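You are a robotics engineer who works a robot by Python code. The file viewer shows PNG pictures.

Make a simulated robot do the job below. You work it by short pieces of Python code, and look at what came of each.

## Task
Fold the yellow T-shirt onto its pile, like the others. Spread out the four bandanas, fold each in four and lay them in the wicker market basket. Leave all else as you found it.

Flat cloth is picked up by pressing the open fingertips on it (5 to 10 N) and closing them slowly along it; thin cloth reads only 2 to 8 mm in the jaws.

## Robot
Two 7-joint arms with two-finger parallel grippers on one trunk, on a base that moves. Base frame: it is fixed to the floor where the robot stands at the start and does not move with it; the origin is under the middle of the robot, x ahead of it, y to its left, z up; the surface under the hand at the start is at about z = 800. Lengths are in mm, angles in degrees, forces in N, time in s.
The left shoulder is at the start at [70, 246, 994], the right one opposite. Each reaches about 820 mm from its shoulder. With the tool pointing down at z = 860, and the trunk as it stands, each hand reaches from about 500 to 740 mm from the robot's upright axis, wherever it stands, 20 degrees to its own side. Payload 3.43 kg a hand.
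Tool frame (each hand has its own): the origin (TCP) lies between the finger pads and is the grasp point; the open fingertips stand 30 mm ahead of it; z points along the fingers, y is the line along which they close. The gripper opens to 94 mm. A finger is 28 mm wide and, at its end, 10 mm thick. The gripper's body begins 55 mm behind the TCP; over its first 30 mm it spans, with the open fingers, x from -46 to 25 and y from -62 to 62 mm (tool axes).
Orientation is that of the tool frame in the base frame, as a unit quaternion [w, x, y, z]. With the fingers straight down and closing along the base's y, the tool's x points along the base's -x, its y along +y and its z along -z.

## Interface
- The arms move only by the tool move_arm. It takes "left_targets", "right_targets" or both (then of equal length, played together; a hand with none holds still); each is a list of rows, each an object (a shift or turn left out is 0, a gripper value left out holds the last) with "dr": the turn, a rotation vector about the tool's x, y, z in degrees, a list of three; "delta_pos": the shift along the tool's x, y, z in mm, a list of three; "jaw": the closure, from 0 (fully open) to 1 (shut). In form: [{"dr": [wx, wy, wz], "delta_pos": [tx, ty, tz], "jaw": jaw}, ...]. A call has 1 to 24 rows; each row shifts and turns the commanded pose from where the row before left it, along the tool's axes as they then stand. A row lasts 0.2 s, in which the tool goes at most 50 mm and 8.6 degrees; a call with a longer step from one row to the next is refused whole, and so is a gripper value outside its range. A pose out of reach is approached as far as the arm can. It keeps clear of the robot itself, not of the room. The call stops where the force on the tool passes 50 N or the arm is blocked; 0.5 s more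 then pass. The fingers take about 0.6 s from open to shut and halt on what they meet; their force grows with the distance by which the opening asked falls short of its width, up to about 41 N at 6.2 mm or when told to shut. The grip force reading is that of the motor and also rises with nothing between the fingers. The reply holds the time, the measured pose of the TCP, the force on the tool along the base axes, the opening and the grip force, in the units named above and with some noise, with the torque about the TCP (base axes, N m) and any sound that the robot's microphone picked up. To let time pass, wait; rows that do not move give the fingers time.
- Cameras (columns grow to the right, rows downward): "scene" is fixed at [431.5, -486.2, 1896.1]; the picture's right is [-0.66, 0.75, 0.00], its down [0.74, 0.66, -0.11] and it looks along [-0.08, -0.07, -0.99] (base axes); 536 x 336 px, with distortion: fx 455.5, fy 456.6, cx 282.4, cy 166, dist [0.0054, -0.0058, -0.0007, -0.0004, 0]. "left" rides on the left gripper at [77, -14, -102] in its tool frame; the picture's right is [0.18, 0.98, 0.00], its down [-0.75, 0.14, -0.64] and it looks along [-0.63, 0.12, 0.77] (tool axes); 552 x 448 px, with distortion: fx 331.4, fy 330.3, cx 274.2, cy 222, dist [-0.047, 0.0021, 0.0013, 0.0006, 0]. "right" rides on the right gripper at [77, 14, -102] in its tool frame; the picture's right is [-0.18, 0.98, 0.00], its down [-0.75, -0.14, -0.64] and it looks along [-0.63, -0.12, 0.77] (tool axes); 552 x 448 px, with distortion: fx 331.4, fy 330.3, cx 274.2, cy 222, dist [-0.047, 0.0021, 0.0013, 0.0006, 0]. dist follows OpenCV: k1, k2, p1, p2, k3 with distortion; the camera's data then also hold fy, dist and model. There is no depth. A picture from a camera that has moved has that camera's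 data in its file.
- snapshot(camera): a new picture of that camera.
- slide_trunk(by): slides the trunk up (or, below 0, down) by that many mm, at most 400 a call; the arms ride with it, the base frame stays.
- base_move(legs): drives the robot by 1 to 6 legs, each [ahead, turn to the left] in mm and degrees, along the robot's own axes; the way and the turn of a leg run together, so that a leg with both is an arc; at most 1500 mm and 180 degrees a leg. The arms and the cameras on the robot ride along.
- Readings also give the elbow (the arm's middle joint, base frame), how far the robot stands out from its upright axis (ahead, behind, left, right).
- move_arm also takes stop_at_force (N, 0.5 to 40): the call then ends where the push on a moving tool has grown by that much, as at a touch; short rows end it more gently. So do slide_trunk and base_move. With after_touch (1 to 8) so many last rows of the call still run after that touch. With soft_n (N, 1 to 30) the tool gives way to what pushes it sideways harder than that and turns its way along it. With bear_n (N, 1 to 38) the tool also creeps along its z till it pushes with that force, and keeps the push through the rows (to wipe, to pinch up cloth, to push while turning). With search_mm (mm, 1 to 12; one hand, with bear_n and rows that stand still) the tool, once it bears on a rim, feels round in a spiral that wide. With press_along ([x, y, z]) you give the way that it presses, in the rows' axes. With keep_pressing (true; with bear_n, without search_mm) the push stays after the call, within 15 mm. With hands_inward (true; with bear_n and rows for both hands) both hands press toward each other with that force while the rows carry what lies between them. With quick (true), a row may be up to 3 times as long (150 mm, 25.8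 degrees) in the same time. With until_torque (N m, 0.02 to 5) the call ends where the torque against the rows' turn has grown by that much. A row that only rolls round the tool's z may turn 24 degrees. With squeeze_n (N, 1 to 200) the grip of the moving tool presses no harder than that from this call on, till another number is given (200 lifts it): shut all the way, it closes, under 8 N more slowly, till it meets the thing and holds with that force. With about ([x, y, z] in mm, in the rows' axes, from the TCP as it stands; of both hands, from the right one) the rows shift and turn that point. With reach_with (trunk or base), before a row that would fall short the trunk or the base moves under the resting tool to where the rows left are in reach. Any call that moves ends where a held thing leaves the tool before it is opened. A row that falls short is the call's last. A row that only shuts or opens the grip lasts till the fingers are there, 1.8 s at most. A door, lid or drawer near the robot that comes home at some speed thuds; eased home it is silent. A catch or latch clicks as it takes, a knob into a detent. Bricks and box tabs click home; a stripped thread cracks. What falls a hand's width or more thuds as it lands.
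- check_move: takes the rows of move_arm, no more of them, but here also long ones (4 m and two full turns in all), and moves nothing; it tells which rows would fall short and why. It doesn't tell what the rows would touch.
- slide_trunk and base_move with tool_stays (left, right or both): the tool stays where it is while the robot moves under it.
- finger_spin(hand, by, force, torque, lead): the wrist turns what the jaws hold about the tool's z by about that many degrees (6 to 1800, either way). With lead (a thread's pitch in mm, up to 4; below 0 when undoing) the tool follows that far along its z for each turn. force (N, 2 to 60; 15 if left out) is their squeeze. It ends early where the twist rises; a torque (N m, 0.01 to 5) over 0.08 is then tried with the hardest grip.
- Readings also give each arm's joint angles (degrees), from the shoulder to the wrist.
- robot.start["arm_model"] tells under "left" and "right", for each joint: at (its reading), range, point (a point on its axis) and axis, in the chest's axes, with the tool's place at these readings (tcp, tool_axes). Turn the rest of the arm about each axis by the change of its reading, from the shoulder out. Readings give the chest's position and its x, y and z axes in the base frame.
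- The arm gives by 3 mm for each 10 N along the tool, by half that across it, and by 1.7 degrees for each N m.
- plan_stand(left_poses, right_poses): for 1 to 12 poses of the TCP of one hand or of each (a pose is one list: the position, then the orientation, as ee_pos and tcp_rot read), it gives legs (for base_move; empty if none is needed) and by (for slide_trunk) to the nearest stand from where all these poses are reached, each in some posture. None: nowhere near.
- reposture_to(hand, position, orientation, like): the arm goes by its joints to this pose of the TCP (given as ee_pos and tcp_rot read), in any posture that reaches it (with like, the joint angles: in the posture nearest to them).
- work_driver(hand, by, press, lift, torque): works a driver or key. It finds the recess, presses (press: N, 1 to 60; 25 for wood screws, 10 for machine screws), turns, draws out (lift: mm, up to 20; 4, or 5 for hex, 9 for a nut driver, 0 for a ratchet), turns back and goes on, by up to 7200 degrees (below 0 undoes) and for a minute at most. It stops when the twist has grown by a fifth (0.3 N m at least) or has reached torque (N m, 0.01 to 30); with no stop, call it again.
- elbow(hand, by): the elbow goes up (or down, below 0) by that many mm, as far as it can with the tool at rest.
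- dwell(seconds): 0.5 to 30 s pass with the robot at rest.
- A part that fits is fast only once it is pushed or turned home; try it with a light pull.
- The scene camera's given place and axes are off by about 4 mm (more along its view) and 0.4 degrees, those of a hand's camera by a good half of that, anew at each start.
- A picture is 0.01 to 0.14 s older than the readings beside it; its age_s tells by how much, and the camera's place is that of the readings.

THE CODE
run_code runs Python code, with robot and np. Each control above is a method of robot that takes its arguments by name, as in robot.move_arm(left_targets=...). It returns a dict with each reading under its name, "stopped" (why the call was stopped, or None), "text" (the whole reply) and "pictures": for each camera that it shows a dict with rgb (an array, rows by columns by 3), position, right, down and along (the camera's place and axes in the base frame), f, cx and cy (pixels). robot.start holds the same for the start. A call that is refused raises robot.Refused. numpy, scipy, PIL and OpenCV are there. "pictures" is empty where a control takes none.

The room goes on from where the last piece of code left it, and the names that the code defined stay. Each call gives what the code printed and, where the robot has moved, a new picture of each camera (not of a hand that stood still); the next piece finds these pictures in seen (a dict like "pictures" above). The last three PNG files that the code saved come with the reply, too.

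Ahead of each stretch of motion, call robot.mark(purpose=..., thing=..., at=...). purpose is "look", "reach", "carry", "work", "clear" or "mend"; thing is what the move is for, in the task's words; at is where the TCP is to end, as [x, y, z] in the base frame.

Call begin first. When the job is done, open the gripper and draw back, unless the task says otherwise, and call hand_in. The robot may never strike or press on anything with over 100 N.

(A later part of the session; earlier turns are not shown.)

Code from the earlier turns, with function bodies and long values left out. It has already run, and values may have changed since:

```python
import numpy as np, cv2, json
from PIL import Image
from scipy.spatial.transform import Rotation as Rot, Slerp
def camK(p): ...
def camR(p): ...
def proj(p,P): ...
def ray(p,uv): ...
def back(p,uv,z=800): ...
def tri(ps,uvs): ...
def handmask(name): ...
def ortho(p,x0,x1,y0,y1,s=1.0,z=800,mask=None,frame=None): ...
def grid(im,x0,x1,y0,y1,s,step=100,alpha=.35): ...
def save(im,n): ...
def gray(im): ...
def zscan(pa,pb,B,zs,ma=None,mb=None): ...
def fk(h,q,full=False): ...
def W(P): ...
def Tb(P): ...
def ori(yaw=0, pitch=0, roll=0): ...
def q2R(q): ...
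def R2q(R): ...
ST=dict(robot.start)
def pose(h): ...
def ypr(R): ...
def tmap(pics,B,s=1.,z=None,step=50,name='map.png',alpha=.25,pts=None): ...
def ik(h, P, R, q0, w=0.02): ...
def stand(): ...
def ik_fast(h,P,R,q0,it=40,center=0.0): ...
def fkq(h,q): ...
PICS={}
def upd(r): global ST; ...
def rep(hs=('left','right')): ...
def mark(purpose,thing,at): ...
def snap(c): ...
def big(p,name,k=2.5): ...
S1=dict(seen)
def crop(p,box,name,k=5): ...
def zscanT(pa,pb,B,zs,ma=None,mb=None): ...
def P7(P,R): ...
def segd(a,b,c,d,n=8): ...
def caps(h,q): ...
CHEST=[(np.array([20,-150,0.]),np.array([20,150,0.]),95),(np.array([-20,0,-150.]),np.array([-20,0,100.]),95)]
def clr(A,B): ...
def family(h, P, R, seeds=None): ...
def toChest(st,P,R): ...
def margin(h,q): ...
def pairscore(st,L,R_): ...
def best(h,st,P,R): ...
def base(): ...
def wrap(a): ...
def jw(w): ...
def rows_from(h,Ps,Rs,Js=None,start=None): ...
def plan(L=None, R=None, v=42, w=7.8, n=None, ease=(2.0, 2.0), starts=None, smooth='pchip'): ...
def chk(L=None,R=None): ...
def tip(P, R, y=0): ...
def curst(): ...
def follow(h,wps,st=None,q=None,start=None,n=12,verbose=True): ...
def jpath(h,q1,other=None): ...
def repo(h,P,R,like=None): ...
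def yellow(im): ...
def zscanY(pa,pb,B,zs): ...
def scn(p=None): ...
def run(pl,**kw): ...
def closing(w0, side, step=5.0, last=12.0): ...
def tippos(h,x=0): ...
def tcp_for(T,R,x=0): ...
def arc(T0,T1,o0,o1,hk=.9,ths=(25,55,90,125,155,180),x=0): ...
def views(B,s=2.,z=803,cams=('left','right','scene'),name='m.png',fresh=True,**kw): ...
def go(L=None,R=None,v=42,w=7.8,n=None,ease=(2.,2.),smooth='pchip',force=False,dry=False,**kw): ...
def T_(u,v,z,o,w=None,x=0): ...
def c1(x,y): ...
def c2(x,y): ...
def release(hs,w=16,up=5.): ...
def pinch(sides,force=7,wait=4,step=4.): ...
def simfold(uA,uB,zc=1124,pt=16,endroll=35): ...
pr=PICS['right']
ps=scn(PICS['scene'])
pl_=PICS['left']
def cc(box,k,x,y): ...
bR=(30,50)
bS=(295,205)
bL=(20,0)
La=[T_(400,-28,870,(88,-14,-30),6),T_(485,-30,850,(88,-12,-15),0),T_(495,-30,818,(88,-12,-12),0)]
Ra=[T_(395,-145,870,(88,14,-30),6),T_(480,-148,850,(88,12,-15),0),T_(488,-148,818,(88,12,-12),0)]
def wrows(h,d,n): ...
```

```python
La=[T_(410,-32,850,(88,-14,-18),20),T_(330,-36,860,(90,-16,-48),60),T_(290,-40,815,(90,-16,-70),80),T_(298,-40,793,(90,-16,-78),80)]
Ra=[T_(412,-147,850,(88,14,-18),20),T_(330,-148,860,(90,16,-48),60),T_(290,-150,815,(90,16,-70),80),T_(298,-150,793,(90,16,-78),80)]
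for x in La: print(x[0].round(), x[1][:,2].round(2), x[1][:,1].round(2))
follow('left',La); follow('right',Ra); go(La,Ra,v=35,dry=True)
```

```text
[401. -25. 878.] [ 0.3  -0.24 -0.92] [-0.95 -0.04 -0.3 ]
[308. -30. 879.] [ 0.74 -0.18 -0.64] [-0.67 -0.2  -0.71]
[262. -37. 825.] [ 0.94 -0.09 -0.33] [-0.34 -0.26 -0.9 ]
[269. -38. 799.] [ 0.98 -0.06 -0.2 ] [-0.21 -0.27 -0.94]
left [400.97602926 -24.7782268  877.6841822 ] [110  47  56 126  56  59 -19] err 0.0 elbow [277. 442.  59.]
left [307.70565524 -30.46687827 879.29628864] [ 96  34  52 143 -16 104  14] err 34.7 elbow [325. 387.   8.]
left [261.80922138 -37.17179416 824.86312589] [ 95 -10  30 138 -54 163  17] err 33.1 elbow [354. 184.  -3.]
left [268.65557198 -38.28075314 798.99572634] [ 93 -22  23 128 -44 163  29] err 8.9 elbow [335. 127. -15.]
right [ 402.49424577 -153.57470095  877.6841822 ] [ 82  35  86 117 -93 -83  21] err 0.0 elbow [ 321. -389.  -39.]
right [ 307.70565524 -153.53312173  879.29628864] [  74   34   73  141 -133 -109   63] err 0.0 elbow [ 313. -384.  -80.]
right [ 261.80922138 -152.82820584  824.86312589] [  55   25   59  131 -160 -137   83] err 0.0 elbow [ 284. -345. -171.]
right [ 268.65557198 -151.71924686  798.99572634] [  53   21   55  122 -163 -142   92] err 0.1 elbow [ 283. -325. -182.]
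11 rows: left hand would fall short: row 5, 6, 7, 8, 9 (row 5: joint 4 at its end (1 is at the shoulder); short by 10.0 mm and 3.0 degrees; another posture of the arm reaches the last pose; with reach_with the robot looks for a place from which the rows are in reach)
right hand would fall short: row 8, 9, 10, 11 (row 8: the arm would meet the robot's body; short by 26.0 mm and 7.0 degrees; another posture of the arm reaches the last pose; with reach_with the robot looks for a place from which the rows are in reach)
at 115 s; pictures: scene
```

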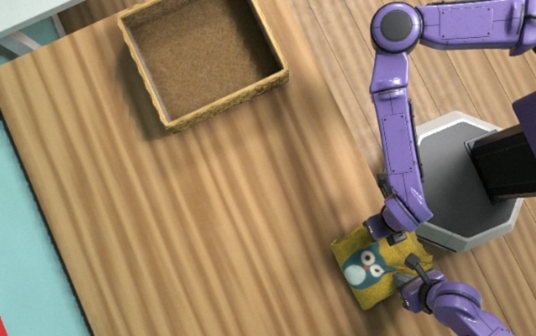

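```python
def ori2(tilt,splay,yaw=0): return Rot.from_euler('z',yaw,degrees=True).as_matrix()@Rot.from_euler('y',-tilt,degrees=True).as_matrix()@ori(90,splay,0)
def T2(u,v,z,tilt,splay,w=None,yaw=0): R=ori2(tilt,splay,yaw); return (tcp_for([u,v,z],R),R,w)
def sim(st,Ls,Rs,ql,qr):
    for a,b in zip(Ls,Rs):
        (ql,e1),=follow('left',[a],st=st,q=ql,verbose=False); (qr,e2),=follow('right',[b],st=st,q=qr,verbose=False)
        print(np.round(a[0]),ql.round().astype(int),round(e1),'|',qr.round().astype(int),round(e2),'clr',round(clr(caps('left',ql)[2:],caps('right',qr)[2:])),round(clr(caps('left',ql)[3:],CHEST)))
    return ql,qr
ql,qr=np.array(ST['left_joint angles']),np.array(ST['right_joint angles'])
L0=[T2(435,-32,865,18,-14,20)]; R0=[T2(435,-148,865,18,14,20)]
ql,qr=sim(curst(),L0,R0,ql,qr)
for zc in (1124,1000):
    print('chest',zc)
    st=(-210,-106,-2.7,zc)
    L1=[T2(285,-34,835,50,-16,60),T2(298,-40,795,75,-16,80),T2(352,-40,797,75,-16,80)]
    R1=[T2(285,-146,835,50,16,60),T2(298,-150,795,75,16,80),T2(352,-150,797,75,16,80)]
    a,b=sim(st,L1,R1,ql,qr)
    L2=[T2(420,-40,950,45,-16),T2(430,-40,1080,20,-16)]; R2=[T2(420,-150,950,45,16),T2(430,-150,1080,20,16)]
    a,b=sim(st,L2,R2,a,b)
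    for st2 in [(-60,-20,30,zc),(-100,-106,35,zc),(-20,245,0,zc)]:
        print(' pile',st2)
        L3=[T2(660,305,1060,15,-16,yaw=3),T2(560,300,980,40,-16,yaw=3),T2(478,295,872,72,-16,yaw=3),T2(420,292,880,72,-16,yaw=3)]
        R3=[T2(666,195,1060,15,16,yaw=3),T2(566,190,980,40,16,yaw=3),T2(484,185,872,72,16,yaw=3),T2(426,182,880,72,16,yaw=3)]
        sim(st2,L3,R3,a,b)
```

```text
[426. -25. 893.] [111  46  58 121  62  59 -27] 0 | [ 82  35  89 112 -89 -82   9] 0 clr 32 249
chest 1124
[263. -26. 854.] [100  45  50 131  -8  68   8] 0 | [  70   40   81  124 -146  -75   25] 0 clr 38 195
[270. -32. 802.] [ 83  34  44 119 -55  93  13] 0 | [  95   10   33  113 -163  -97   86] 0 clr 36 222
[324. -32. 804.] [ 85  33  46 111 -48  82  19] 0 | [  99    4   29  105 -163  -87   89] 0 clr 36 269
[400. -32. 970.] [120  37  52 108  46  44 -12] 0 | [ 141   -6   23  100 -144   -8   64] 0 clr 36 308
[ 420.  -32. 1107.] [126  28  62  78 100  74 -69] 0 | [ 146  -22    1   68 -163   66   68] 0 clr 36 416
 pile (-60, -20, 30, 1124)
[ 652.  313. 1088.] [123  44  81 113 132  40 -82] 525 | [ 122  -14  -27   39 -163   81   84] 0 clr 87 262
[ 541.  307. 1002.] [109  14  61  65 115  41 -95] 0 | [ 150  -22    4  101 -163    7  112] 5 clr 40 437
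[450. 302. 881.] [116   4  18  98 154 -54 -72] 0 | [ 126  -22   21  112 -114  -80  106] 6 clr 37 342
[392. 299. 889.] [122   8  17 112 156 -61 -76] 0 | [ 128  -22   30  118 -105  -90  108] 0 clr 37 292
 pile (-100, -106, 35, 1124)
[ 652.  313. 1088.] [117  -6  70  40 149  93 -86] 648 | [ 121  -22  -46   58 -147   76   81] 132 clr 0 374
[ 541.  307. 1002.] [  93  -13   60    6  132   66 -137] 19 | [ 138  -22   -5   83 -163   16  111] 17 clr 45 507
[450. 302. 881.] [  73  -10  139    3   90   48 -171] 96 | [ 120  -22   17   96 -111  -70   94] 14 clr 64 516
[392. 299. 889.] [  74   -6  135    3   90   58 -171] 144 | [ 124  -22   25  102 -104  -80   96] 0 clr 104 521
 pile (-20, 245, 0, 1124)
[ 652.  313. 1088.] [117  13  63  54 104  82 -79] 0 | [ 129  -21  -14   47 -163   82   62] 0 clr 36 470
[ 541.  307. 1002.] [130  30  50 113  60  46 -10] 0 | [ 153   -2   20  111 -126    1   42] 0 clr 37 274
[450. 302. 881.] [112  13  34 129 -28  98  28] 0 | [ 113   19   31  129 -163  -89   82] 0 clr 37 185
[392. 299. 889.] [113   7  35 137 -31 113  24] 0 | [ 110   22   32  139 -159 -102   83] 0 clr 37 128
chest 1000
[263. -26. 854.] [120  51  56 139  19  68  -4] 0 | [  85   42   89  131 -121  -84   23] 0 clr 38 161
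[270. -32. 802.] [105  40  44 136 -38  91   8] 0 | [  95   34   56  130 -163  -88   54] 0 clr 36 168
[324. -32. 804.] [105  40  47 127 -31  80  12] 0 | [ 102   29   52  120 -163  -78   57] 0 clr 36 216
[400. -32. 970.] [131  38  58 105  68  52 -34] 0 | [134  23  54  98 -79 -43  -9] 0 clr 36 318
[ 420.  -32. 1107.] [133  20  65  59 101  94 -83] 0 | [128   7  70  46 -22 -97 -28] 0 clr 36 441
 pile (-60, -20, 30, 1000)
[ 652.  313. 1088.] [165  33  78 133 163  24 -75] 313 | [ 119    2   51   14   -7 -107  -22] 99 clr 113 61
[ 541.  307. 1002.] [ 126    7   48   58  142   51 -109] 0 | [153  11  30  95 -52 -44   1] 0 clr 36 453
[450. 302. 881.] [130  21  31 108 151 -32 -90] 0 | [ 154  -22   27  122 -111  -60   94] 0 clr 37 309
[392. 299. 889.] [138  26  27 121 154 -37 -93] 0 | [ 160  -22   37  128 -100  -65   94] 0 clr 37 257
 pile (-100, -106, 35, 1000)
[ 652.  313. 1088.] [  76  -22   30    3  100  163 -171] 679 | [169   8 -11 115  11 -30 -59] 152 clr 225 388
[ 541.  307. 1002.] [ 113   -8   40   23  156   69 -133] 110 | [147 -20  -2  75  14 -37 -42] 0 clr 20 501
[450. 302. 881.] [  99   32   67   83  158    1 -143] 0 | [ 144  -22   21  105 -105  -56   82] 0 clr 37 402
[392. 299. 889.] [ 106   42   61   99  160   -5 -142] 0 | [149 -22  30 111 -97 -63  83] 0 clr 37 353
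 pile (-20, 245, 0, 1000)
[ 652.  313. 1088.] [ 120   -3   61   18  101  109 -102] 0 | [ 121    1   66   26  -12 -106  -36] 11 clr 43 486
[ 541.  307. 1002.] [139  33  59 107  79  58 -34] 0 | [145  30  49 105 -61 -45 -19] 0 clr 36 297
[450. 302. 881.] [134  22  42 140  -7  85  24] 0 | [ 130   35   41  140 -151  -75   61] 0 clr 37 134
[392. 299. 889.] [131  18  50 143  -5  99  18] 26 | [ 114   39   56  143 -144  -89   54] 39 clr -2 92
at 115 s; pictures: none, as the robot has not moved
```

```python
def ride(st0,st1,wp):
    C=Rot.from_euler('z',st1[2]-st0[2],degrees=True).as_matrix()
    return (C@(wp[0]-[st0[0],st0[1],st0[3]])+[st1[0],st1[1],st1[3]],C@wp[1])
ql,qr=np.array(ST['left_joint angles']),np.array(ST['right_joint angles'])
L0=[T2(435,-32,865,18,-14,20),T2(460,-32,960,30,-16,40)]; R0=[T2(435,-148,865,18,14,20),T2(460,-148,960,30,16,40)]
ql,qr=sim(curst(),L0,R0,ql,qr)
for zc,ub in ((1000,-210),(1000,-260)):
    print('chest',zc,ub)
    st=(ub,-106,-2.7,zc)
    L1=[T2(298,-40,795,72,-16,80),T2(352,-40,797,72,-16,80),T2(420,-40,950,45,-16),T2(400,-40,1050,30,-16)]
    R1=[T2(298,-150,795,72,16,80),T2(352,-150,797,72,16,80),T2(420,-150,950,45,16),T2(400,-150,1050,30,16)]
    a,b=sim(st,L1,R1,ql,qr)
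    for st2 in [(-50,10,22,zc),(-80,20,18,zc)]:
        print(' pile',st2,ride(st,st2,L1[-1])[0].round())
        L3=[T2(660,305,1030,30,-16,yaw=3),T2(560,300,980,45,-16,yaw=3),T2(482,295,872,70,-16,yaw=3),T2(425,292,885,70,-16,yaw=3)]
        R3=[T2(666,195,1030,30,16,yaw=3),T2(566,190,980,45,16,yaw=3),T2(488,185,872,70,16,yaw=3),T2(431,182,885,70,16,yaw=3)]
        sim(st2,L3,R3,a,b)
```

```text
[426. -25. 893.] [111  46  58 121  62  59 -27] 0 | [ 82  35  89 112 -89 -82   9] 0 clr 32 249
[446. -24. 985.] [121  51  61 126  60  62 -27] 0 | [ 89  37  94 117 -90 -84  10] 0 clr 42 231
chest 1000 -210
[271. -32. 804.] [105  42  46 136 -33  88   8] 0 | [  84   39   68  130 -163  -85   42] 0 clr 36 166
[325. -32. 806.] [105  41  49 127 -26  76  11] 0 | [  89   37   67  121 -163  -74   40] 0 clr 36 215
[400. -32. 970.] [129  39  60 105  67  54 -34] 0 | [115  31  76  98 -87 -62  -6] 0 clr 36 318
[ 386.  -32. 1075.] [135  33  67  86  92  77 -63] 0 | [122  23  84  78 -51 -85 -16] 0 clr 36 385
 pile (-50, 10, 22, 1000) [ 460.  326. 1075.]
[ 645.  313. 1055.] [ 110  -11   62   15  117  100 -132] 265 | [117  12  78  46 -55 -86 -16] 0 clr 0 487
[ 539.  307. 1000.] [127  28  59  82 109  43 -81] 0 | [127  27  67  96 -82 -73  18] 0 clr 37 401
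[455. 302. 882.] [104  53  65 119   4  31  -5] 0 | [ 122   16   53  121 -118  -94   69] 0 clr 37 270
[398. 299. 895.] [109  63  62 131   5  35  -9] 0 | [ 125   13   57  127 -108 -104   77] 0 clr 37 218
 pile (-80, 20, 18, 1000) [ 451.  300. 1075.]
[ 645.  313. 1055.] [ 101  -22   57    3  111  114 -146] 141 | [111 -11  83   5 -52 -90 -36] 6 clr -16 448
[ 539.  307. 1000.] [ 107   -8   17    3  162   89 -131] 86 | [110 -22  25   3  -5 -90 -29] 108 clr -19 520
[455. 302. 882.] [  87    2   61    3  159   72 -171] 217 | [  91  -22  137    3 -154  -73  -15] 256 clr 78 535
[398. 299. 895.] [  89    4  122    3   90   87 -171] 263 | [  88  -22  146    3 -163  -58  -30] 300 clr 63 530
chest 1000 -260
[271. -32. 804.] [103  43  50 128 -27  77   9] 0 | [  89   37   66  121 -163  -75   41] 0 clr 36 212
[325. -32. 806.] [102  41  53 118 -22  67  12] 0 | [  96   31   61  111 -163  -66   43] 0 clr 36 261
[400. -32. 970.] [126  33  59  93  74  49 -41] 0 | [122  22  64  84 -78 -49 -18] 0 clr 36 367
[ 386.  -32. 1075.] [131  26  65  72  96  77 -71] 0 | [125  15  74  62 -43 -80 -28] 0 clr 36 430
 pile (-50, 10, 22, 1000) [ 505.  347. 1075.]
[ 645.  313. 1055.] [ 101  -22   55    3  113  112 -143] 149 | [121  11  67  46 -46 -81 -19] 0 clr -6 453
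[ 539.  307. 1000.] [ 108  -10   18    3  162   91 -134] 94 | [138  21  54  96 -77 -61  15] 0 clr 68 516
[455. 302. 882.] [  87    0   86    3  132   76 -171] 224 | [ 135    5   43  121 -115  -83   77] 0 clr 150 532
[398. 299. 895.] [  89    2  120    3   90   90 -171] 269 | [ 140    2   49  127 -106  -90   82] 0 clr 153 523
 pile (-80, 20, 18, 1000) [ 498.  318. 1075.]
[ 645.  313. 1055.] [ 124    8   61   47  128   72 -107] 184 | [113  -5  71  17 -42 -86 -32] 6 clr 9 478
[ 539.  307. 1000.] [131  25  50  79 119  39 -84] 0 | [134  16  54  87 -74 -57   7] 0 clr 37 415
[455. 302. 882.] [145  -1   8 117 160 -51 -58] 0 | [ 133    5   43  115 -121  -76   72] 0 clr 37 282
[398. 299. 895.] [154   1   7 129 162 -55 -59] 0 | [ 137    3   48  123 -113  -84   77] 0 clr 37 229
at 115 s; pictures: none, as the robot has not moved
```

```python
print('wall foot',Tb(back(S1['left'],[(403,73),(463,0)],0)).round(), 'table corner',Tb(back(S1['left'],[(535,188)],800)).round())
zc=1000; st=(-220,-106,-2.7,zc)
L1=[T2(298,-40,795,72,-16,80),T2(352,-40,797,72,-16,80),T2(400,-40,950,45,-16),T2(370,-40,1045,30,-16)]
R1=[T2(298,-150,795,72,16,80),T2(352,-150,797,72,16,80),T2(400,-150,950,45,16),T2(370,-150,1045,30,16)]
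a,b=sim(st,L1,R1,ql,qr)
for st2 in [(30,40,15,zc),(20,70,12,zc)]:
    print(' pile',st2,ride(st,st2,L1[-1])[0].round(),ride(st,st2,R1[-1])[0].round())
    L3=[T2(660,305,1030,30,-16,yaw=3),T2(560,300,980,45,-16,yaw=3),T2(482,295,872,68,-16,yaw=3)]
    R3=[T2(666,195,1030,30,16,yaw=3),T2(566,190,980,45,16,yaw=3),T2(488,185,872,68,16,yaw=3)]
    sim(st2,L3,R3,a,b)
```

```text
wall foot [[373. 629.   0.]
 [101. 619.   0.]] table corner [[356. 578. 800.]]
[271. -32. 804.] [105  42  47 135 -31  85   8] 0 | [  85   39   67  128 -163  -83   41] 0 clr 36 175
[325. -32. 806.] [105  41  49 125 -25  74  11] 0 | [  90   36   66  119 -163  -73   40] 0 clr 36 224
[380. -32. 970.] [130  40  60 108  65  55 -33] 0 | [117  31  75 100 -87 -61  -4] 0 clr 36 308
[ 356.  -32. 1070.] [137  35  67  92  91  77 -60] 0 | [125  26  82  84 -51 -84 -13] 0 clr 36 364
 pile (30, 40, 15, 1000) [ 556.  286. 1070.] [ 594.  165. 1070.]
[ 645.  313. 1055.] [123  25  71  63 100  79 -93] 0 | [123  15  77  68 -54 -83  -5] 0 clr 37 459
[ 539.  307. 1000.] [130  53  66 112  80  54 -60] 0 | [133  23  69 108 -80 -73  26] 0 clr 37 301
[455. 302. 883.] [112  75  57 143   2  44 -13] 0 | [ 132    4   56  129 -108  -95   80] 0 clr 37 170
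 pile (20, 70, 12, 1000) [ 558.  288. 1070.] [ 590.  166. 1070.]
[ 645.  313. 1055.] [124  26  70  66  99  78 -89] 0 | [122  15  78  67 -54 -83  -9] 0 clr 36 452
[ 539.  307. 1000.] [132  52  65 114  77  55 -54] 0 | [132  25  70 108 -81 -72  22] 0 clr 37 293
[455. 302. 883.] [113  71  56 143  -2  50 -10] 6 | [ 128   10   56  131 -114  -95   76] 0 clr 36 165
at 115 s; pictures: none, as the robot has not moved
```

```python
L0=[T2(425,-32,860,18,-14,20),T2(455,-38,925,38,-16,60)]; R0=[T2(428,-148,860,18,14,20),T2(455,-154,925,38,16,60)]
mark('reach','folded yellow T-shirt, collar end',[325,-32,806])
r=go(L0,R0,v=30)
r=upd(robot.base_move(legs=[[-180,0]]))
r=upd(robot.slide_trunk(by=-124)); rep()
print(tippos('left'),tippos('right'))
```

```text
left [259.  -21.6 819.3] [ 80.2 -12.4 -38.3] F [-1.3 -0.7 -0.4] w 59.6 g 0.0 q [116  49  56 131  37  60 -12] elb [  56.  332. 1080.]
right [ 258.5 -154.4  820.7] [ 99.9  12.7 -38.6] F [-1.   0.8 -0.7] w 59.6 g 0.1 q [  84   40   90  123 -109  -79   14] elb [  59. -530.  976.]
chest [-228.4 -104.8 1002.6] head -2.8 t 121.2
[276.49033045 -29.75012446 796.29594437] [ 276.05731047 -146.076009    797.83895205]
at 121 s; pictures: scene, right, left
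```

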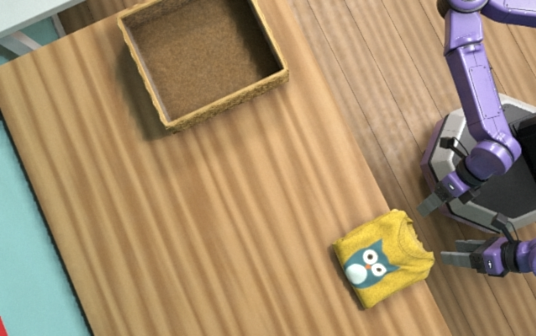

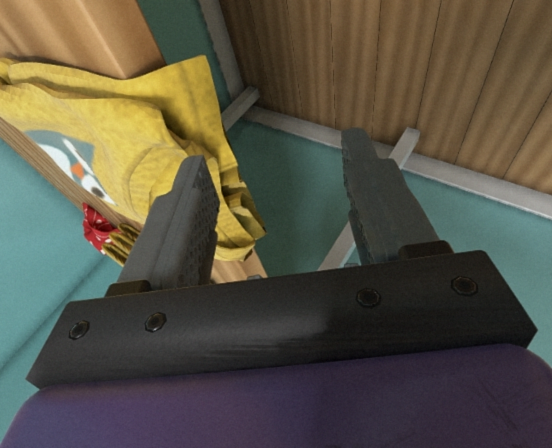

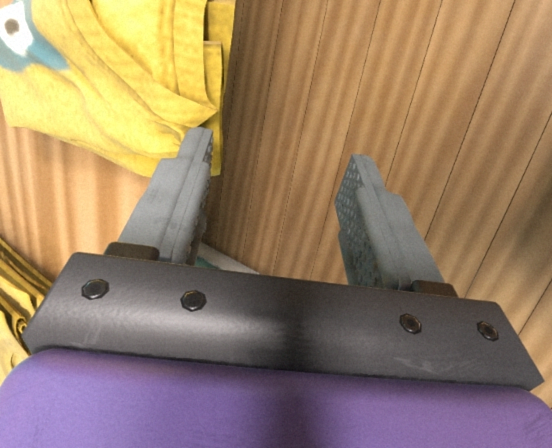

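```python
prev=dict(PICS); pr=snap('right'); pl_=snap('left'); ps=scn()
crop(pr,(100,30,300,290),'a.png',5); crop(pl_,(90,0,290,220),'b.png',5); crop(ps,(330,195,450,320),'c.png',8)
X,e=tri([pr,prev['right']],[(206,55),(475,36)]); print('hem R',Tb(X).round(),np.round(e,1))
# project the table's top edge and a lower edge
im=pr['rgb'].copy()
for z,c in ((800,(255,0,0)),(770,(0,0,255))):
    for q in proj(pr,W([[361,v,z] for v in range(-300,100,10)])): cv2.circle(im,(int(q[0]),int(q[1])),1,c,-1)
im=Image.fromarray(im).crop((0,0,300,290)).resize((1200,1160)); im.save('a.png')
```

```text
hem R [ 338. -170.  764.] [1.7 1.7]
at 121 s; pictures: b.png, c.png, a.png
```

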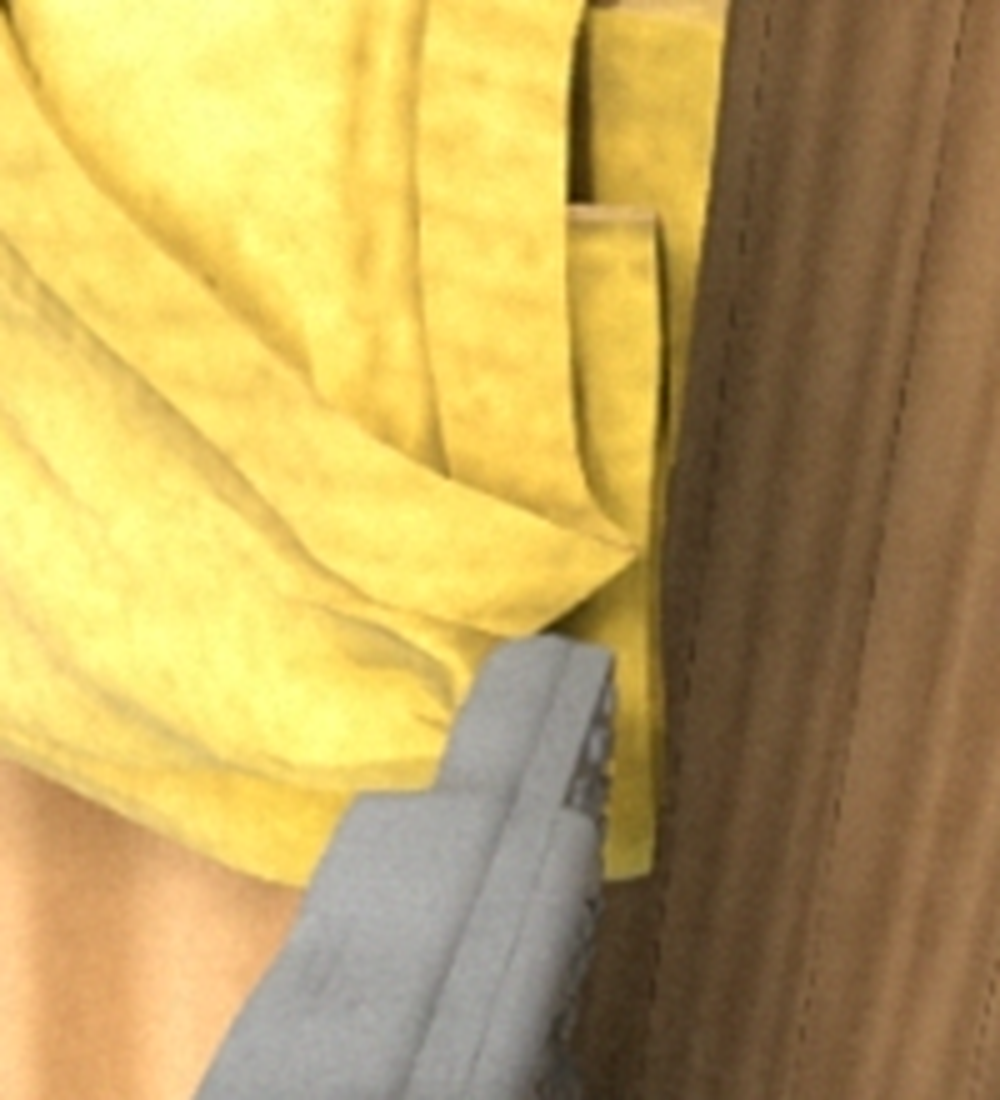

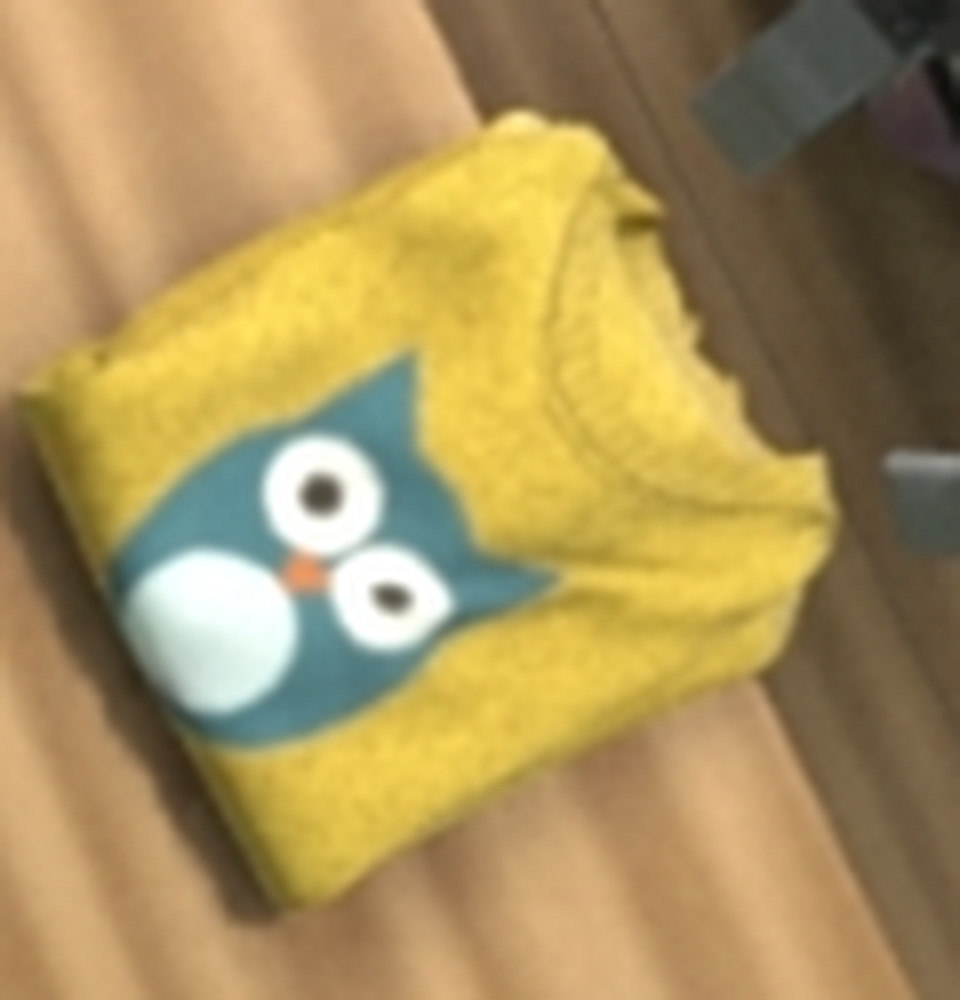

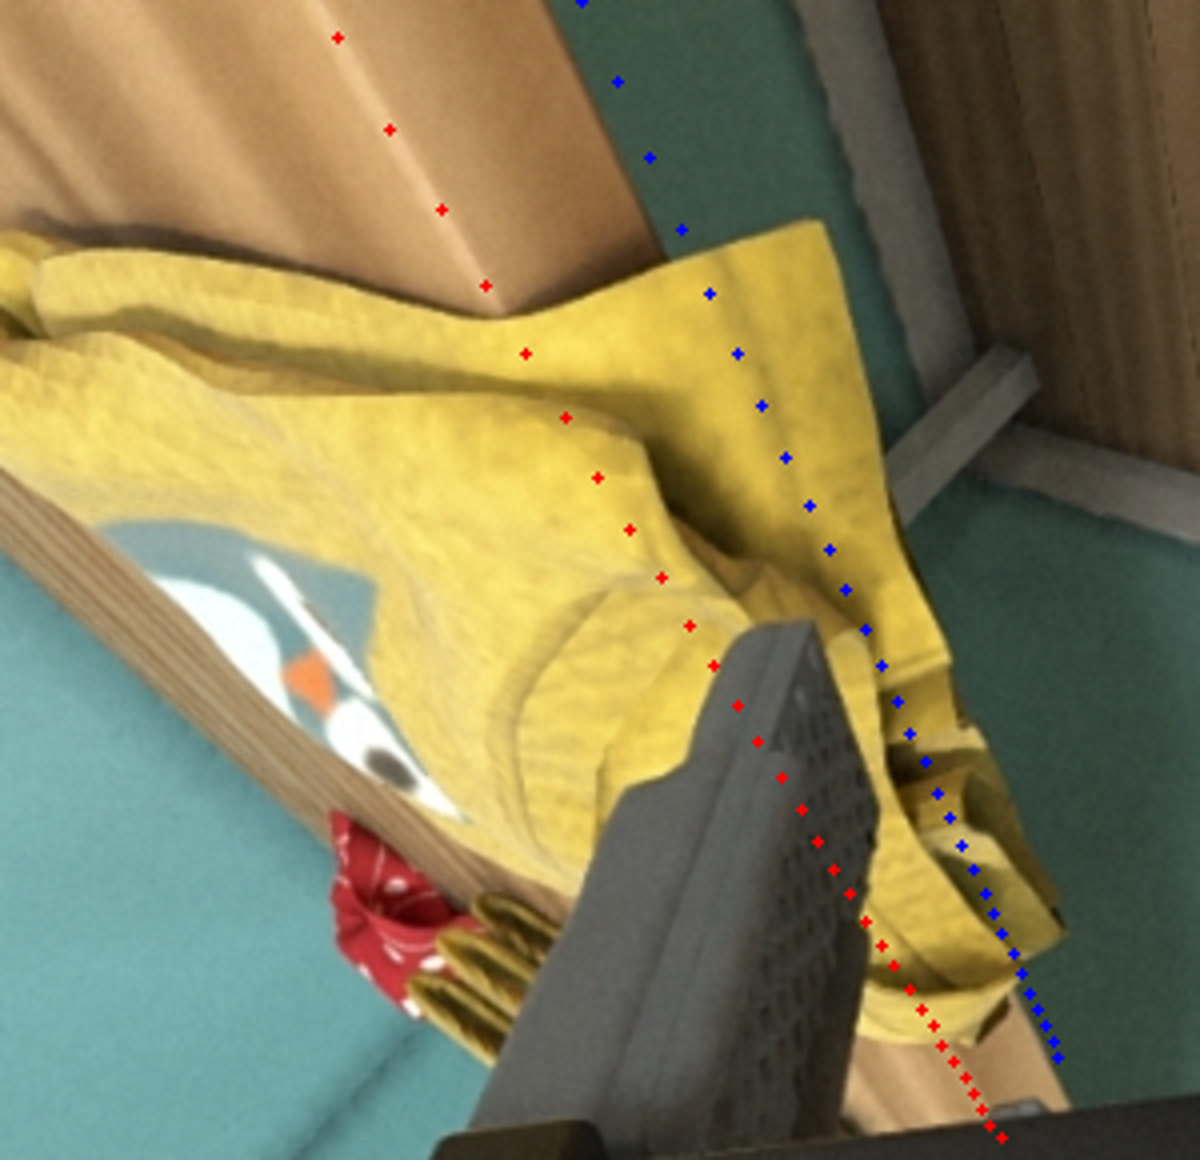

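```python
def LR(u,z,tilt,w,vl=-33,vr=-148): return T2(u,vl,z,tilt,-16,w),T2(u,vr,z,tilt,16,w)
seq=[LR(296,790,66,94),LR(325,790,72,94),LR(378,792.5,72,94)]
r=go([a for a,b in seq],[b for a,b in seq],v=25); rep()
seq=[LR(364.5,806,72,76),LR(352.8,817,72,44),LR(357,812.3,72,28)]
r=go([a for a,b in seq],[b for a,b in seq],v=8,ease=(1,1)); rep()
```

```text
left [350.3 -25.4 801. ] [ 74.8  -4.9 -72.5] F [-1.7 -0.4 -1.4] w 93.6 g 0.0 q [103  41  51 119 -23  68  13] elb [  93.  299. 1036.]
right [ 349.8 -156.3  800.1] [105.3   4.7 -72.6] F [-2.4 -0.3 -1.3] w 93.6 g 0.1 q [  95   31   61  111 -164  -67   44] elb [  85. -494. 1008.]
chest [-228.3 -104.8 1001.5] head -2.8 t 123.7
left [329.3 -24.2 821.1] [ 74.8  -5.  -72.8] F [-1.9 -0.1 -1. ] w 27.8 g 0.0 q [106  43  50 125 -22  71  11] elb [  85.  309. 1048.]
right [ 329.6 -155.9  821.3] [105.5   5.2 -72.8] F [-2.1 -0.9 -1.2] w 28.5 g 0.0 q [  97   33   62  117 -160  -70   43] elb [  79. -503. 1018.]
chest [-228.3 -104.8 1001.5] head -2.8 t 125.8
at 126 s; pictures: scene, right, left
```

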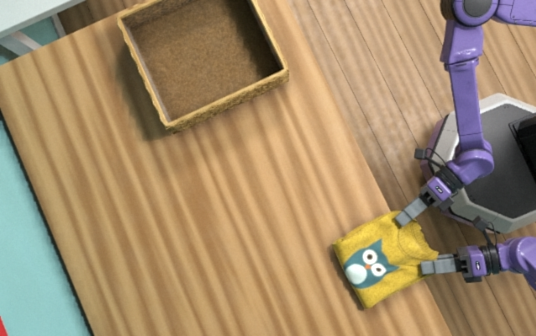

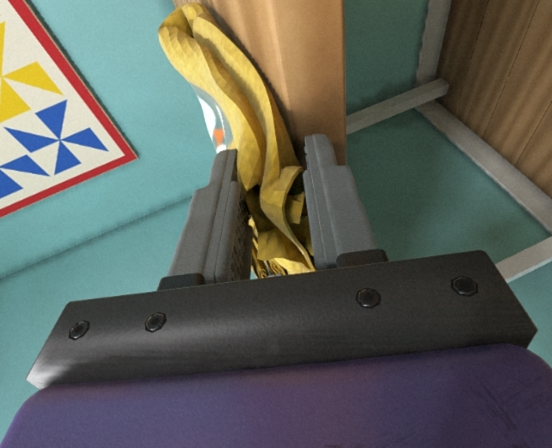

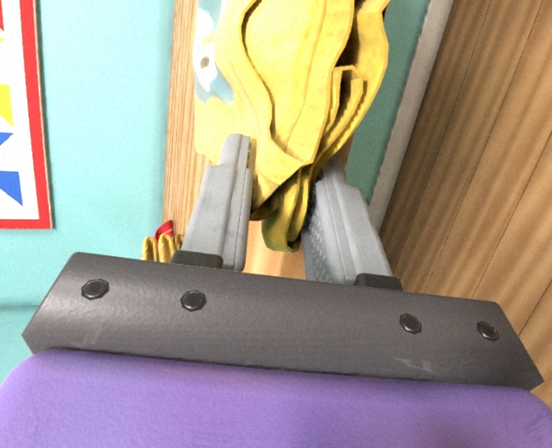

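```python
crop(snap('right'),(180,80,380,290),'a.png',5); crop(snap('left'),(190,30,410,290),'b.png',4)
```

```text
at 126 s; pictures: a.png, b.png
```

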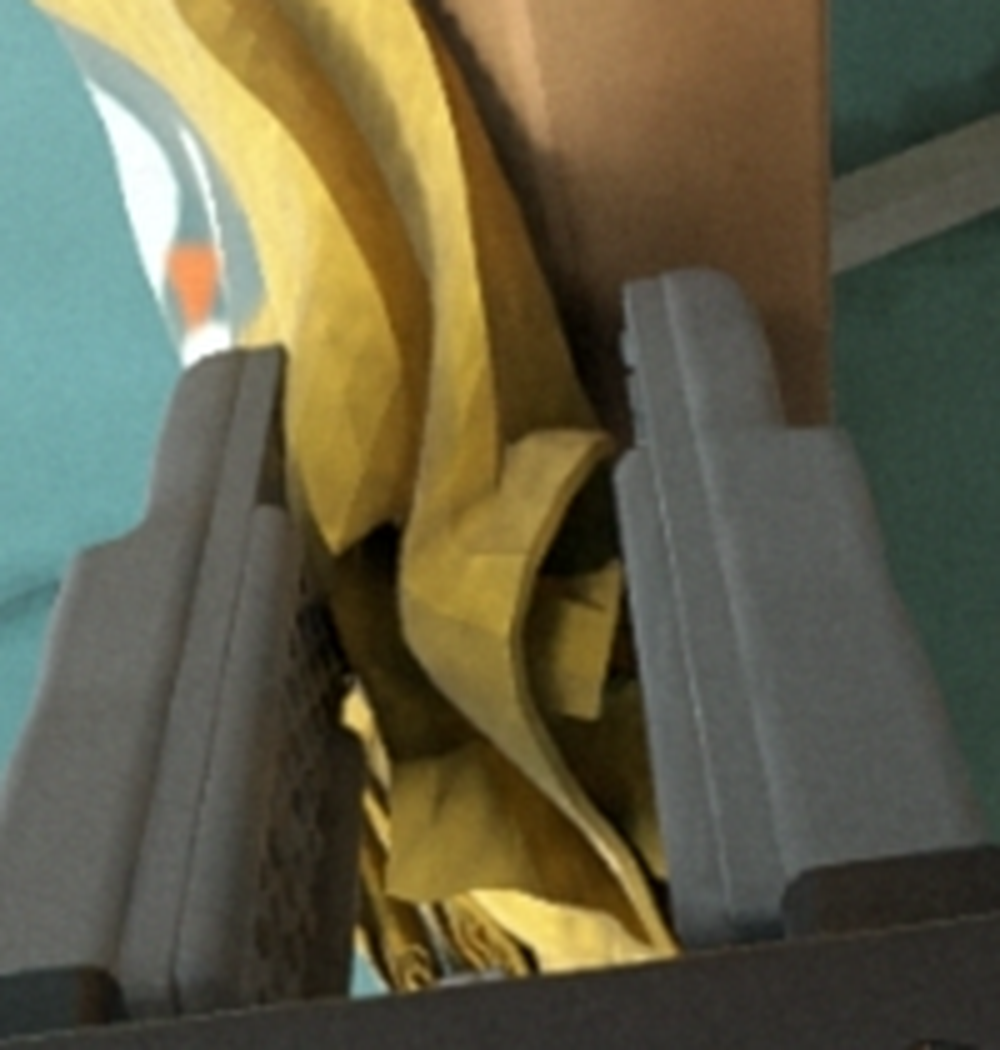

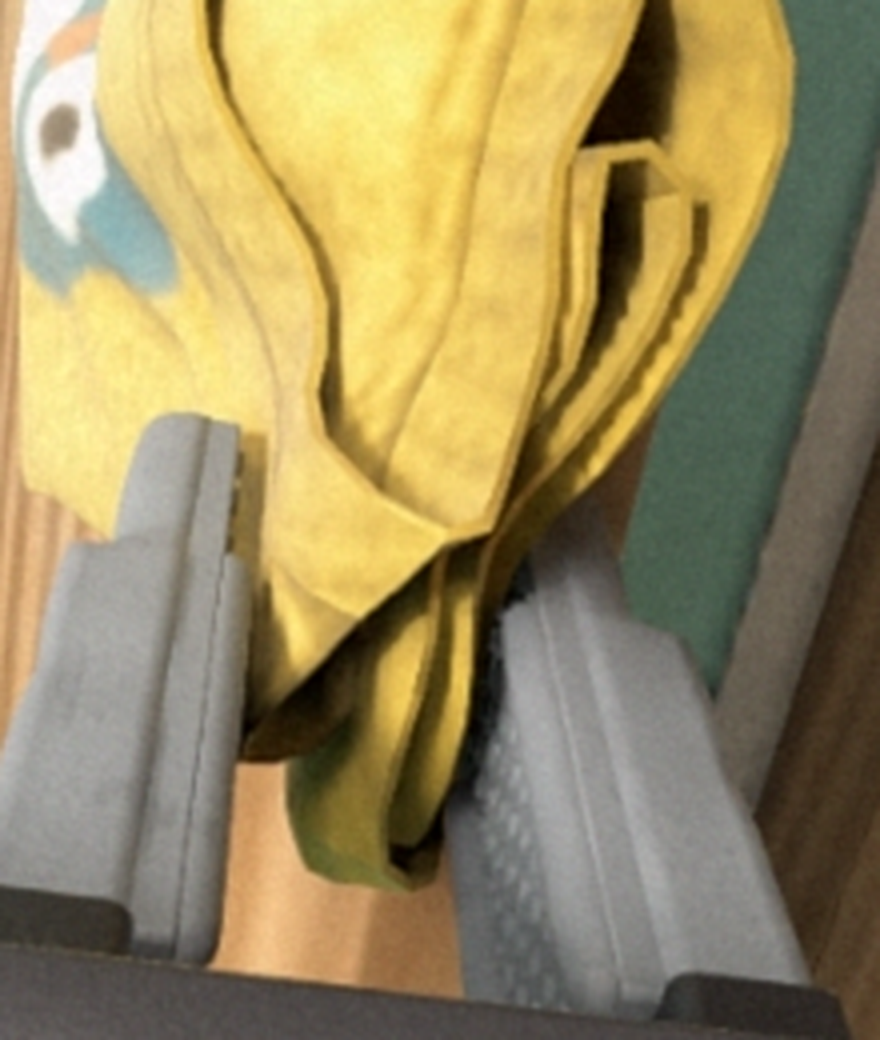

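```python
rep()
mark('reach','folded yellow T-shirt, collar end',[327,-24,815])
La=[T2(356.5,-33,811,72,-16,22),T2(355.5,-33,807.5,72,-16,14)]
Ra=[T2(352,-148,812,72,16,22),T2(352,-148,808,72,16,14)]
r=go(La,Ra,v=4,ease=(0,0),n=3)
r=run({'left':[{'jaw':1},{},{}],'right':[{'jaw':1},{},{}]}); rep()
```

```text
left [329.3 -24.2 821.1] [ 74.8  -5.  -72.8] F [-1.9 -0.1 -1. ] w 27.8 g 0.0 q [106  43  50 125 -22  71  11] elb [  85.  309. 1048.]
right [ 329.6 -155.9  821.3] [105.5   5.2 -72.8] F [-2.1 -0.9 -1.2] w 28.5 g 0.0 q [  97   33   62  117 -160  -70   43] elb [  79. -503. 1018.]
chest [-228.3 -104.8 1001.5] head -2.8 t 125.8
['left_mean force: [-1.35, -0.51, -0.06]', 'right_mean force: [-1.53, 0.23, 0.24]']
left [328.6 -24.6 817.3] [ 74.8  -5.  -72.5] F [-1.  -1.3 -0.2] w 8.9 g 40.6 q [106  43  50 124 -22  71  11] elb [  85.  307. 1046.]
right [ 325.1 -156.5  817.2] [104.9   4.7 -72.7] F [-1.3 -0.1  0.4] w 8.1 g 21.8 q [  96   33   62  118 -160  -72   44] elb [  79. -503. 1016.]
chest [-228.4 -104.7 1001.5] head -2.8 t 133.1
at 133 s; pictures: scene, right, left
```

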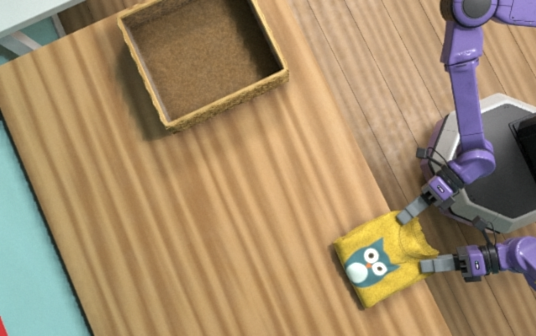

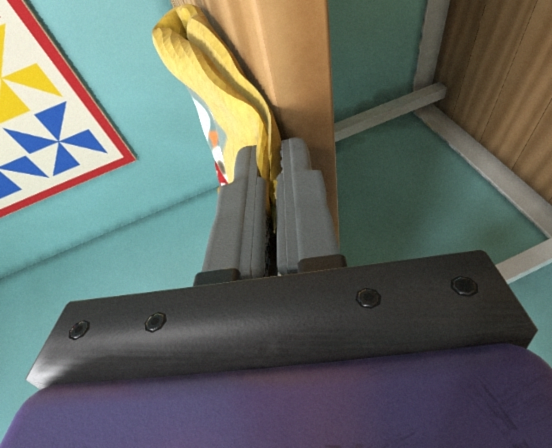

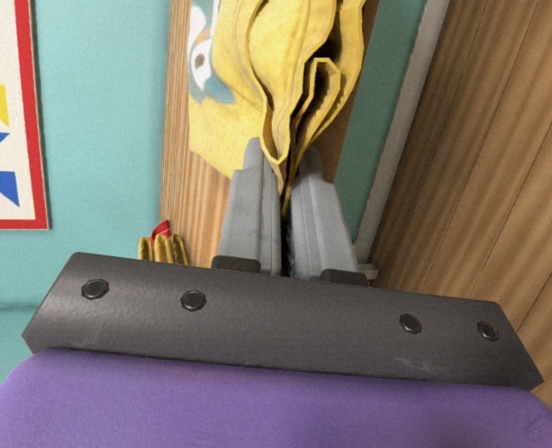

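```python
tl=tippos('left'); tr=tippos('right'); print(tl,tr)
vl,vr=tl[1],tr[1]
La=[T2(362,vl,860,66,-16),T2(385,vl,960,46,-16),T2(395,vl,1055,30,-16)]
Ra=[T2(359,vr,860,66,16),T2(383,vr,960,46,16),T2(393,vr,1055,30,16)]
mark('carry','folded yellow T-shirt to its pile',[455,300,885])
r=go(La,Ra,v=28); rep()
```

```text
[355.98455223 -32.79938817 808.3022724 ] [ 352.56834664 -148.43889144  808.3335838 ]
left [ 379.8  -25.4 1079.5] [ 81.7 -13.7 -31.3] F [-0.6 -0.8 -1.2] w 8.5 g 40.8 q [134  32  68  84  92  78 -66] elb [  53.  260. 1175.]
right [ 379.1 -156.1 1079. ] [ 98.4  13.9 -30.7] F [-0.4  0.5 -2.4] w 7.8 g 19.5 q [126  21  78  74 -46 -82 -21] elb [  58. -441. 1161.]
chest [-228.2 -104.8 1001.9] head -2.8 t 136.1
at 136 s; pictures: scene, right, left
```

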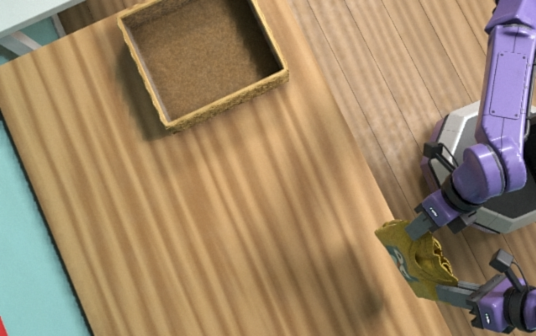

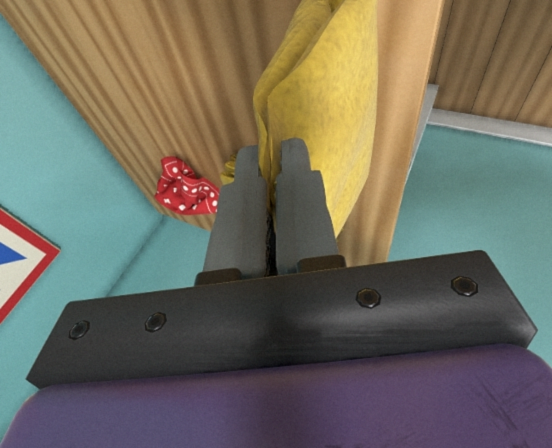

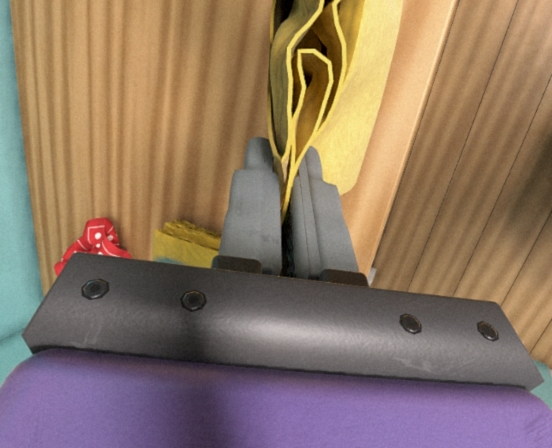

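```python
def arc_legs(u1,v1,h1,rev=False):
    # one turn in place, then one arc that ends at the wanted place and heading
    u,v,h=base(); du,dv=u1-u,v1-v; a=np.degrees(np.arctan2(dv,du))+(180 if rev else 0); d=np.hypot(du,dv)
    half=wrap(h1-a); L=d if abs(half)<.1 else d*np.radians(half)/np.sin(np.radians(half))
    return [[0,float(wrap(a-half-h))],[float(-L if rev else L),float(2*half)]]
legs=arc_legs(15,40,15); print(legs)
r=upd(robot.base_move(legs=legs)); rep(); print(base(),tippos('left'),tippos('right'))
```

```text
[[0, 48.85073034981707], [286.762616775658, -31.05073034981706]]
left [ 574.3  292.8 1079.2] [ 99.  -13.8 -31.3] F [-0.6 -0.5 -1.2] w 8.5 g 41.2 q [134  32  68  84  92  78 -66] elb [ 178.  469. 1175.]
right [ 612.6  168.2 1079.2] [115.6  13.9 -30.6] F [-1.8  0.6 -2.2] w 7.8 g 19.2 q [126  21  78  73 -46 -82 -21] elb [ 389. -198. 1161.]
chest [  17.1   37.4 1001.9] head 14.4 t 143.4
(np.float64(17.80235266612261), np.float64(36.51200130848756), np.float64(14.3)) [ 590.60117426  289.15867265 1054.29434868] [ 623.72246192  180.43368046 1054.14301343]
at 144 s; pictures: scene, right, left
```

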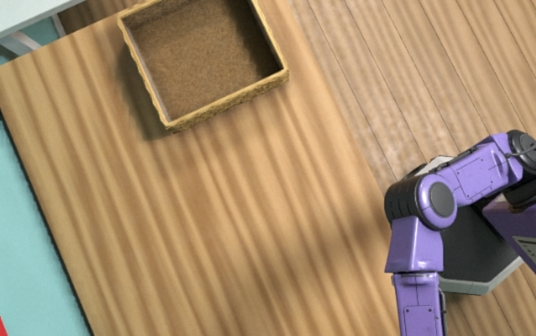

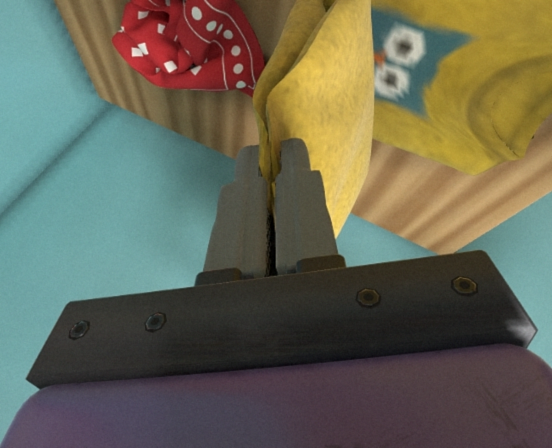

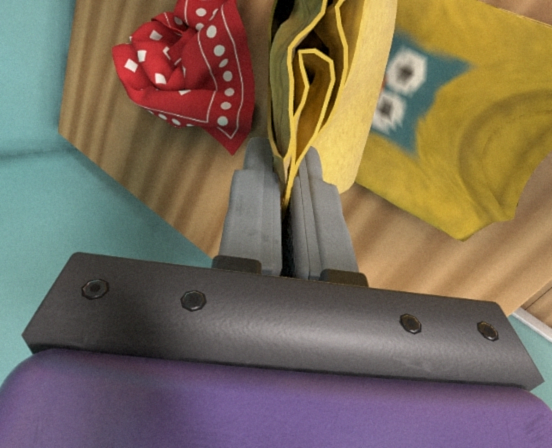

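```python
def pair(u,z,tilt,w=None,yaw=4,half=57.8):
    v=243+(u-488)*np.tan(np.radians(yaw)); d=np.array([-np.sin(np.radians(yaw)),np.cos(np.radians(yaw))])*half
    return T2(u+d[0],v+d[1],z,tilt,-16,w,yaw),T2(u-d[0],v-d[1],z,tilt,16,w,yaw)
seq=[pair(652,1040,36),pair(648,1022,38),pair(610,1000,44),pair(560,958,52),pair(515,905,60),pair(488,868,65)]
def elbw(st,h,q):
    C=Rot.from_euler('z',st[2],degrees=True).as_matrix(); return (C@fkq(h,q)[2][3]+[st[0],st[1],st[3]]).round()
for back_ in (0,40,70):
    s0=curst(); st=(s0[0]-back_*np.cos(np.radians(s0[2])),s0[1]-back_*np.sin(np.radians(s0[2])),s0[2],s0[3])
    ql,qr=np.array(ST['left_joint angles']),np.array(ST['right_joint angles']); print('back',back_)
    for a,b in seq:
        ql,qr=sim(st,[a],[b],ql,qr); print('     elbow',elbw(st,'left',ql))
```

```text
back 0
[ 630.  319. 1063.] [124  31  71  71  97  71 -88] 0 | [127  14  71  72 -57 -75  -6] 0 clr 42 441
     elbow [ 208.  469. 1142.]
[ 626.  319. 1045.] [124  34  71  77  95  66 -83] 0 | [128  16  69  77 -62 -71  -3] 0 clr 42 425
     elbow [ 200.  482. 1135.]
[ 585.  316. 1021.] [126  45  68  96  86  56 -69] 0 | [133  19  65  94 -74 -65  10] 0 clr 42 363
     elbow [ 161.  518. 1126.]
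[533. 312. 976.] [127  57  63 117  66  46 -49] 0 | [137  18  60 111 -93 -64  34] 0 clr 42 283
     elbow [ 114.  552. 1101.]
[485. 309. 919.] [121  68  60 133  34  43 -28] 0 | [ 136   11   56  122 -107  -74   59] 0 clr 42 216
     elbow [  78.  574. 1058.]
[457. 307. 880.] [112  73  58 140   9  43 -17] 0 | [ 134    4   53  126 -112  -85   75] 0 clr 42 187
     elbow [  58.  581. 1027.]
back 40
[ 630.  319. 1063.] [120  23  72  56  99  74 -96] 0 | [123   9  72  58 -56 -76 -14] 0 clr 42 479
     elbow [ 200.  429. 1133.]
[ 626.  319. 1045.] [119  27  72  63  98  68 -91] 0 | [123  11  70  65 -61 -71 -11] 0 clr 42 462
     elbow [ 191.  447. 1127.]
[ 585.  316. 1021.] [122  39  70  85  90  56 -76] 0 | [129  16  65  84 -73 -63   3] 0 clr 42 401
     elbow [ 148.  492. 1122.]
[533. 312. 976.] [124  52  64 108  71  43 -54] 0 | [134  16  58 103 -93 -61  27] 0 clr 42 321
     elbow [ 100.  531. 1103.]
[485. 309. 919.] [118  63  62 124  37  39 -30] 0 | [ 133   12   54  115 -110  -70   53] 0 clr 42 256
     elbow [  64.  557. 1062.]
[457. 307. 880.] [108  68  63 131  13  39 -17] 0 | [ 130    6   52  120 -116  -80   69] 0 clr 42 225
     elbow [  45.  567. 1029.]
back 70
[ 630.  319. 1063.] [ 116   15   73   39  101   77 -105] 0 | [119   3  73  44 -54 -77 -21] 0 clr 42 507
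     elbow [ 197.  386. 1121.]
[ 626.  319. 1045.] [116  20  73  50 100  70 -99] 0 | [120   6  71  53 -59 -72 -17] 0 clr 42 491
     elbow [ 185.  412. 1118.]
[ 585.  316. 1021.] [119  35  71  76  93  56 -82] 0 | [126  13  64  75 -72 -62  -3] 0 clr 42 430
     elbow [ 140.  470. 1117.]
[533. 312. 976.] [121  48  65 101  75  42 -58] 0 | [132  14  57  96 -92 -57  22] 0 clr 42 351
     elbow [  90.  514. 1102.]
[485. 309. 919.] [116  59  63 118  41  36 -32] 0 | [ 131   11   53  110 -112  -65   49] 0 clr 42 285
     elbow [  54.  543. 1065.]
[457. 307. 880.] [105  65  66 125  16  36 -18] 0 | [ 128    7   51  115 -119  -76   64] 0 clr 42 254
     elbow [  34.  555. 1029.]
at 144 s; pictures: none, as the robot has not moved
```

```python
st=curst(); P,R=pose('left')
F=family('left',*toChest(st,P,R),seeds=ST['left_joint angles'])
for q in F:
    e=elbw(st,'left',q)
    if e[2]>1185:
        ql=q.copy(); worst=0; em=0
        for a,b in seq:
            (ql,e1),=follow('left',[a],st=st,q=ql,verbose=False); worst=max(worst,e1); em=max(em,elbw(st,'left',ql)[1])
        print(e,q.round(),'-> end',ql.round(),elbw(st,'left',ql),'max v',em,'err',round(worst),'clr',round(clr(caps('left',ql)[2:],caps('right',np.array([134,4,53,126,-112,-85,75.]))[2:])))
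```

```text
[ 170.  457. 1193.] [140.  30.  60.  83. 100.  73. -66.] -> end [121.  71.  49. 140.   7.  42. -11.] [  61.  579. 1044.] max v 579.0 err 0 clr 43
[ 161.  443. 1210.] [144.  27.  52.  83. 109.  68. -68.] -> end [129.  68.  40. 140.   5.  41.  -5.] [  65.  575. 1063.] max v 575.0 err 0 clr 43
[ 154.  426. 1226.] [149.  23.  45.  83. 119.  64. -70.] -> end [136.  65.  33. 140.   2.  40.   2.] [  70.  569. 1083.] max v 569.0 err 0 clr 43
[ 148.  407. 1239.] [153.  19.  38.  83. 128.  60. -73.] -> end [159.  -1.   2. 139. 163. -57. -56.] [ 151.  318. 1263.] max v 460.0 err 2 clr 44
[ 143.  386. 1250.] [156.  15.  32.  83. 138.  57. -78.] -> end [159.  -1.   2. 139. 163. -57. -56.] [ 151.  318. 1263.] max v 442.0 err 2 clr 44
[ 139.  365. 1259.] [158.  11.  26.  83. 149.  55. -83.] -> end [159.  -1.   2. 139. 163. -57. -56.] [ 151.  318. 1263.] max v 424.0 err 2 clr 44
[ 137.  342. 1265.] [161.   6.  21.  83. 159.  54. -88.] -> end [159.  -1.   2. 139. 163. -57. -56.] [ 151.  318. 1263.] max v 417.0 err 2 clr 44
at 144 s; pictures: none, as the robot has not moved
```

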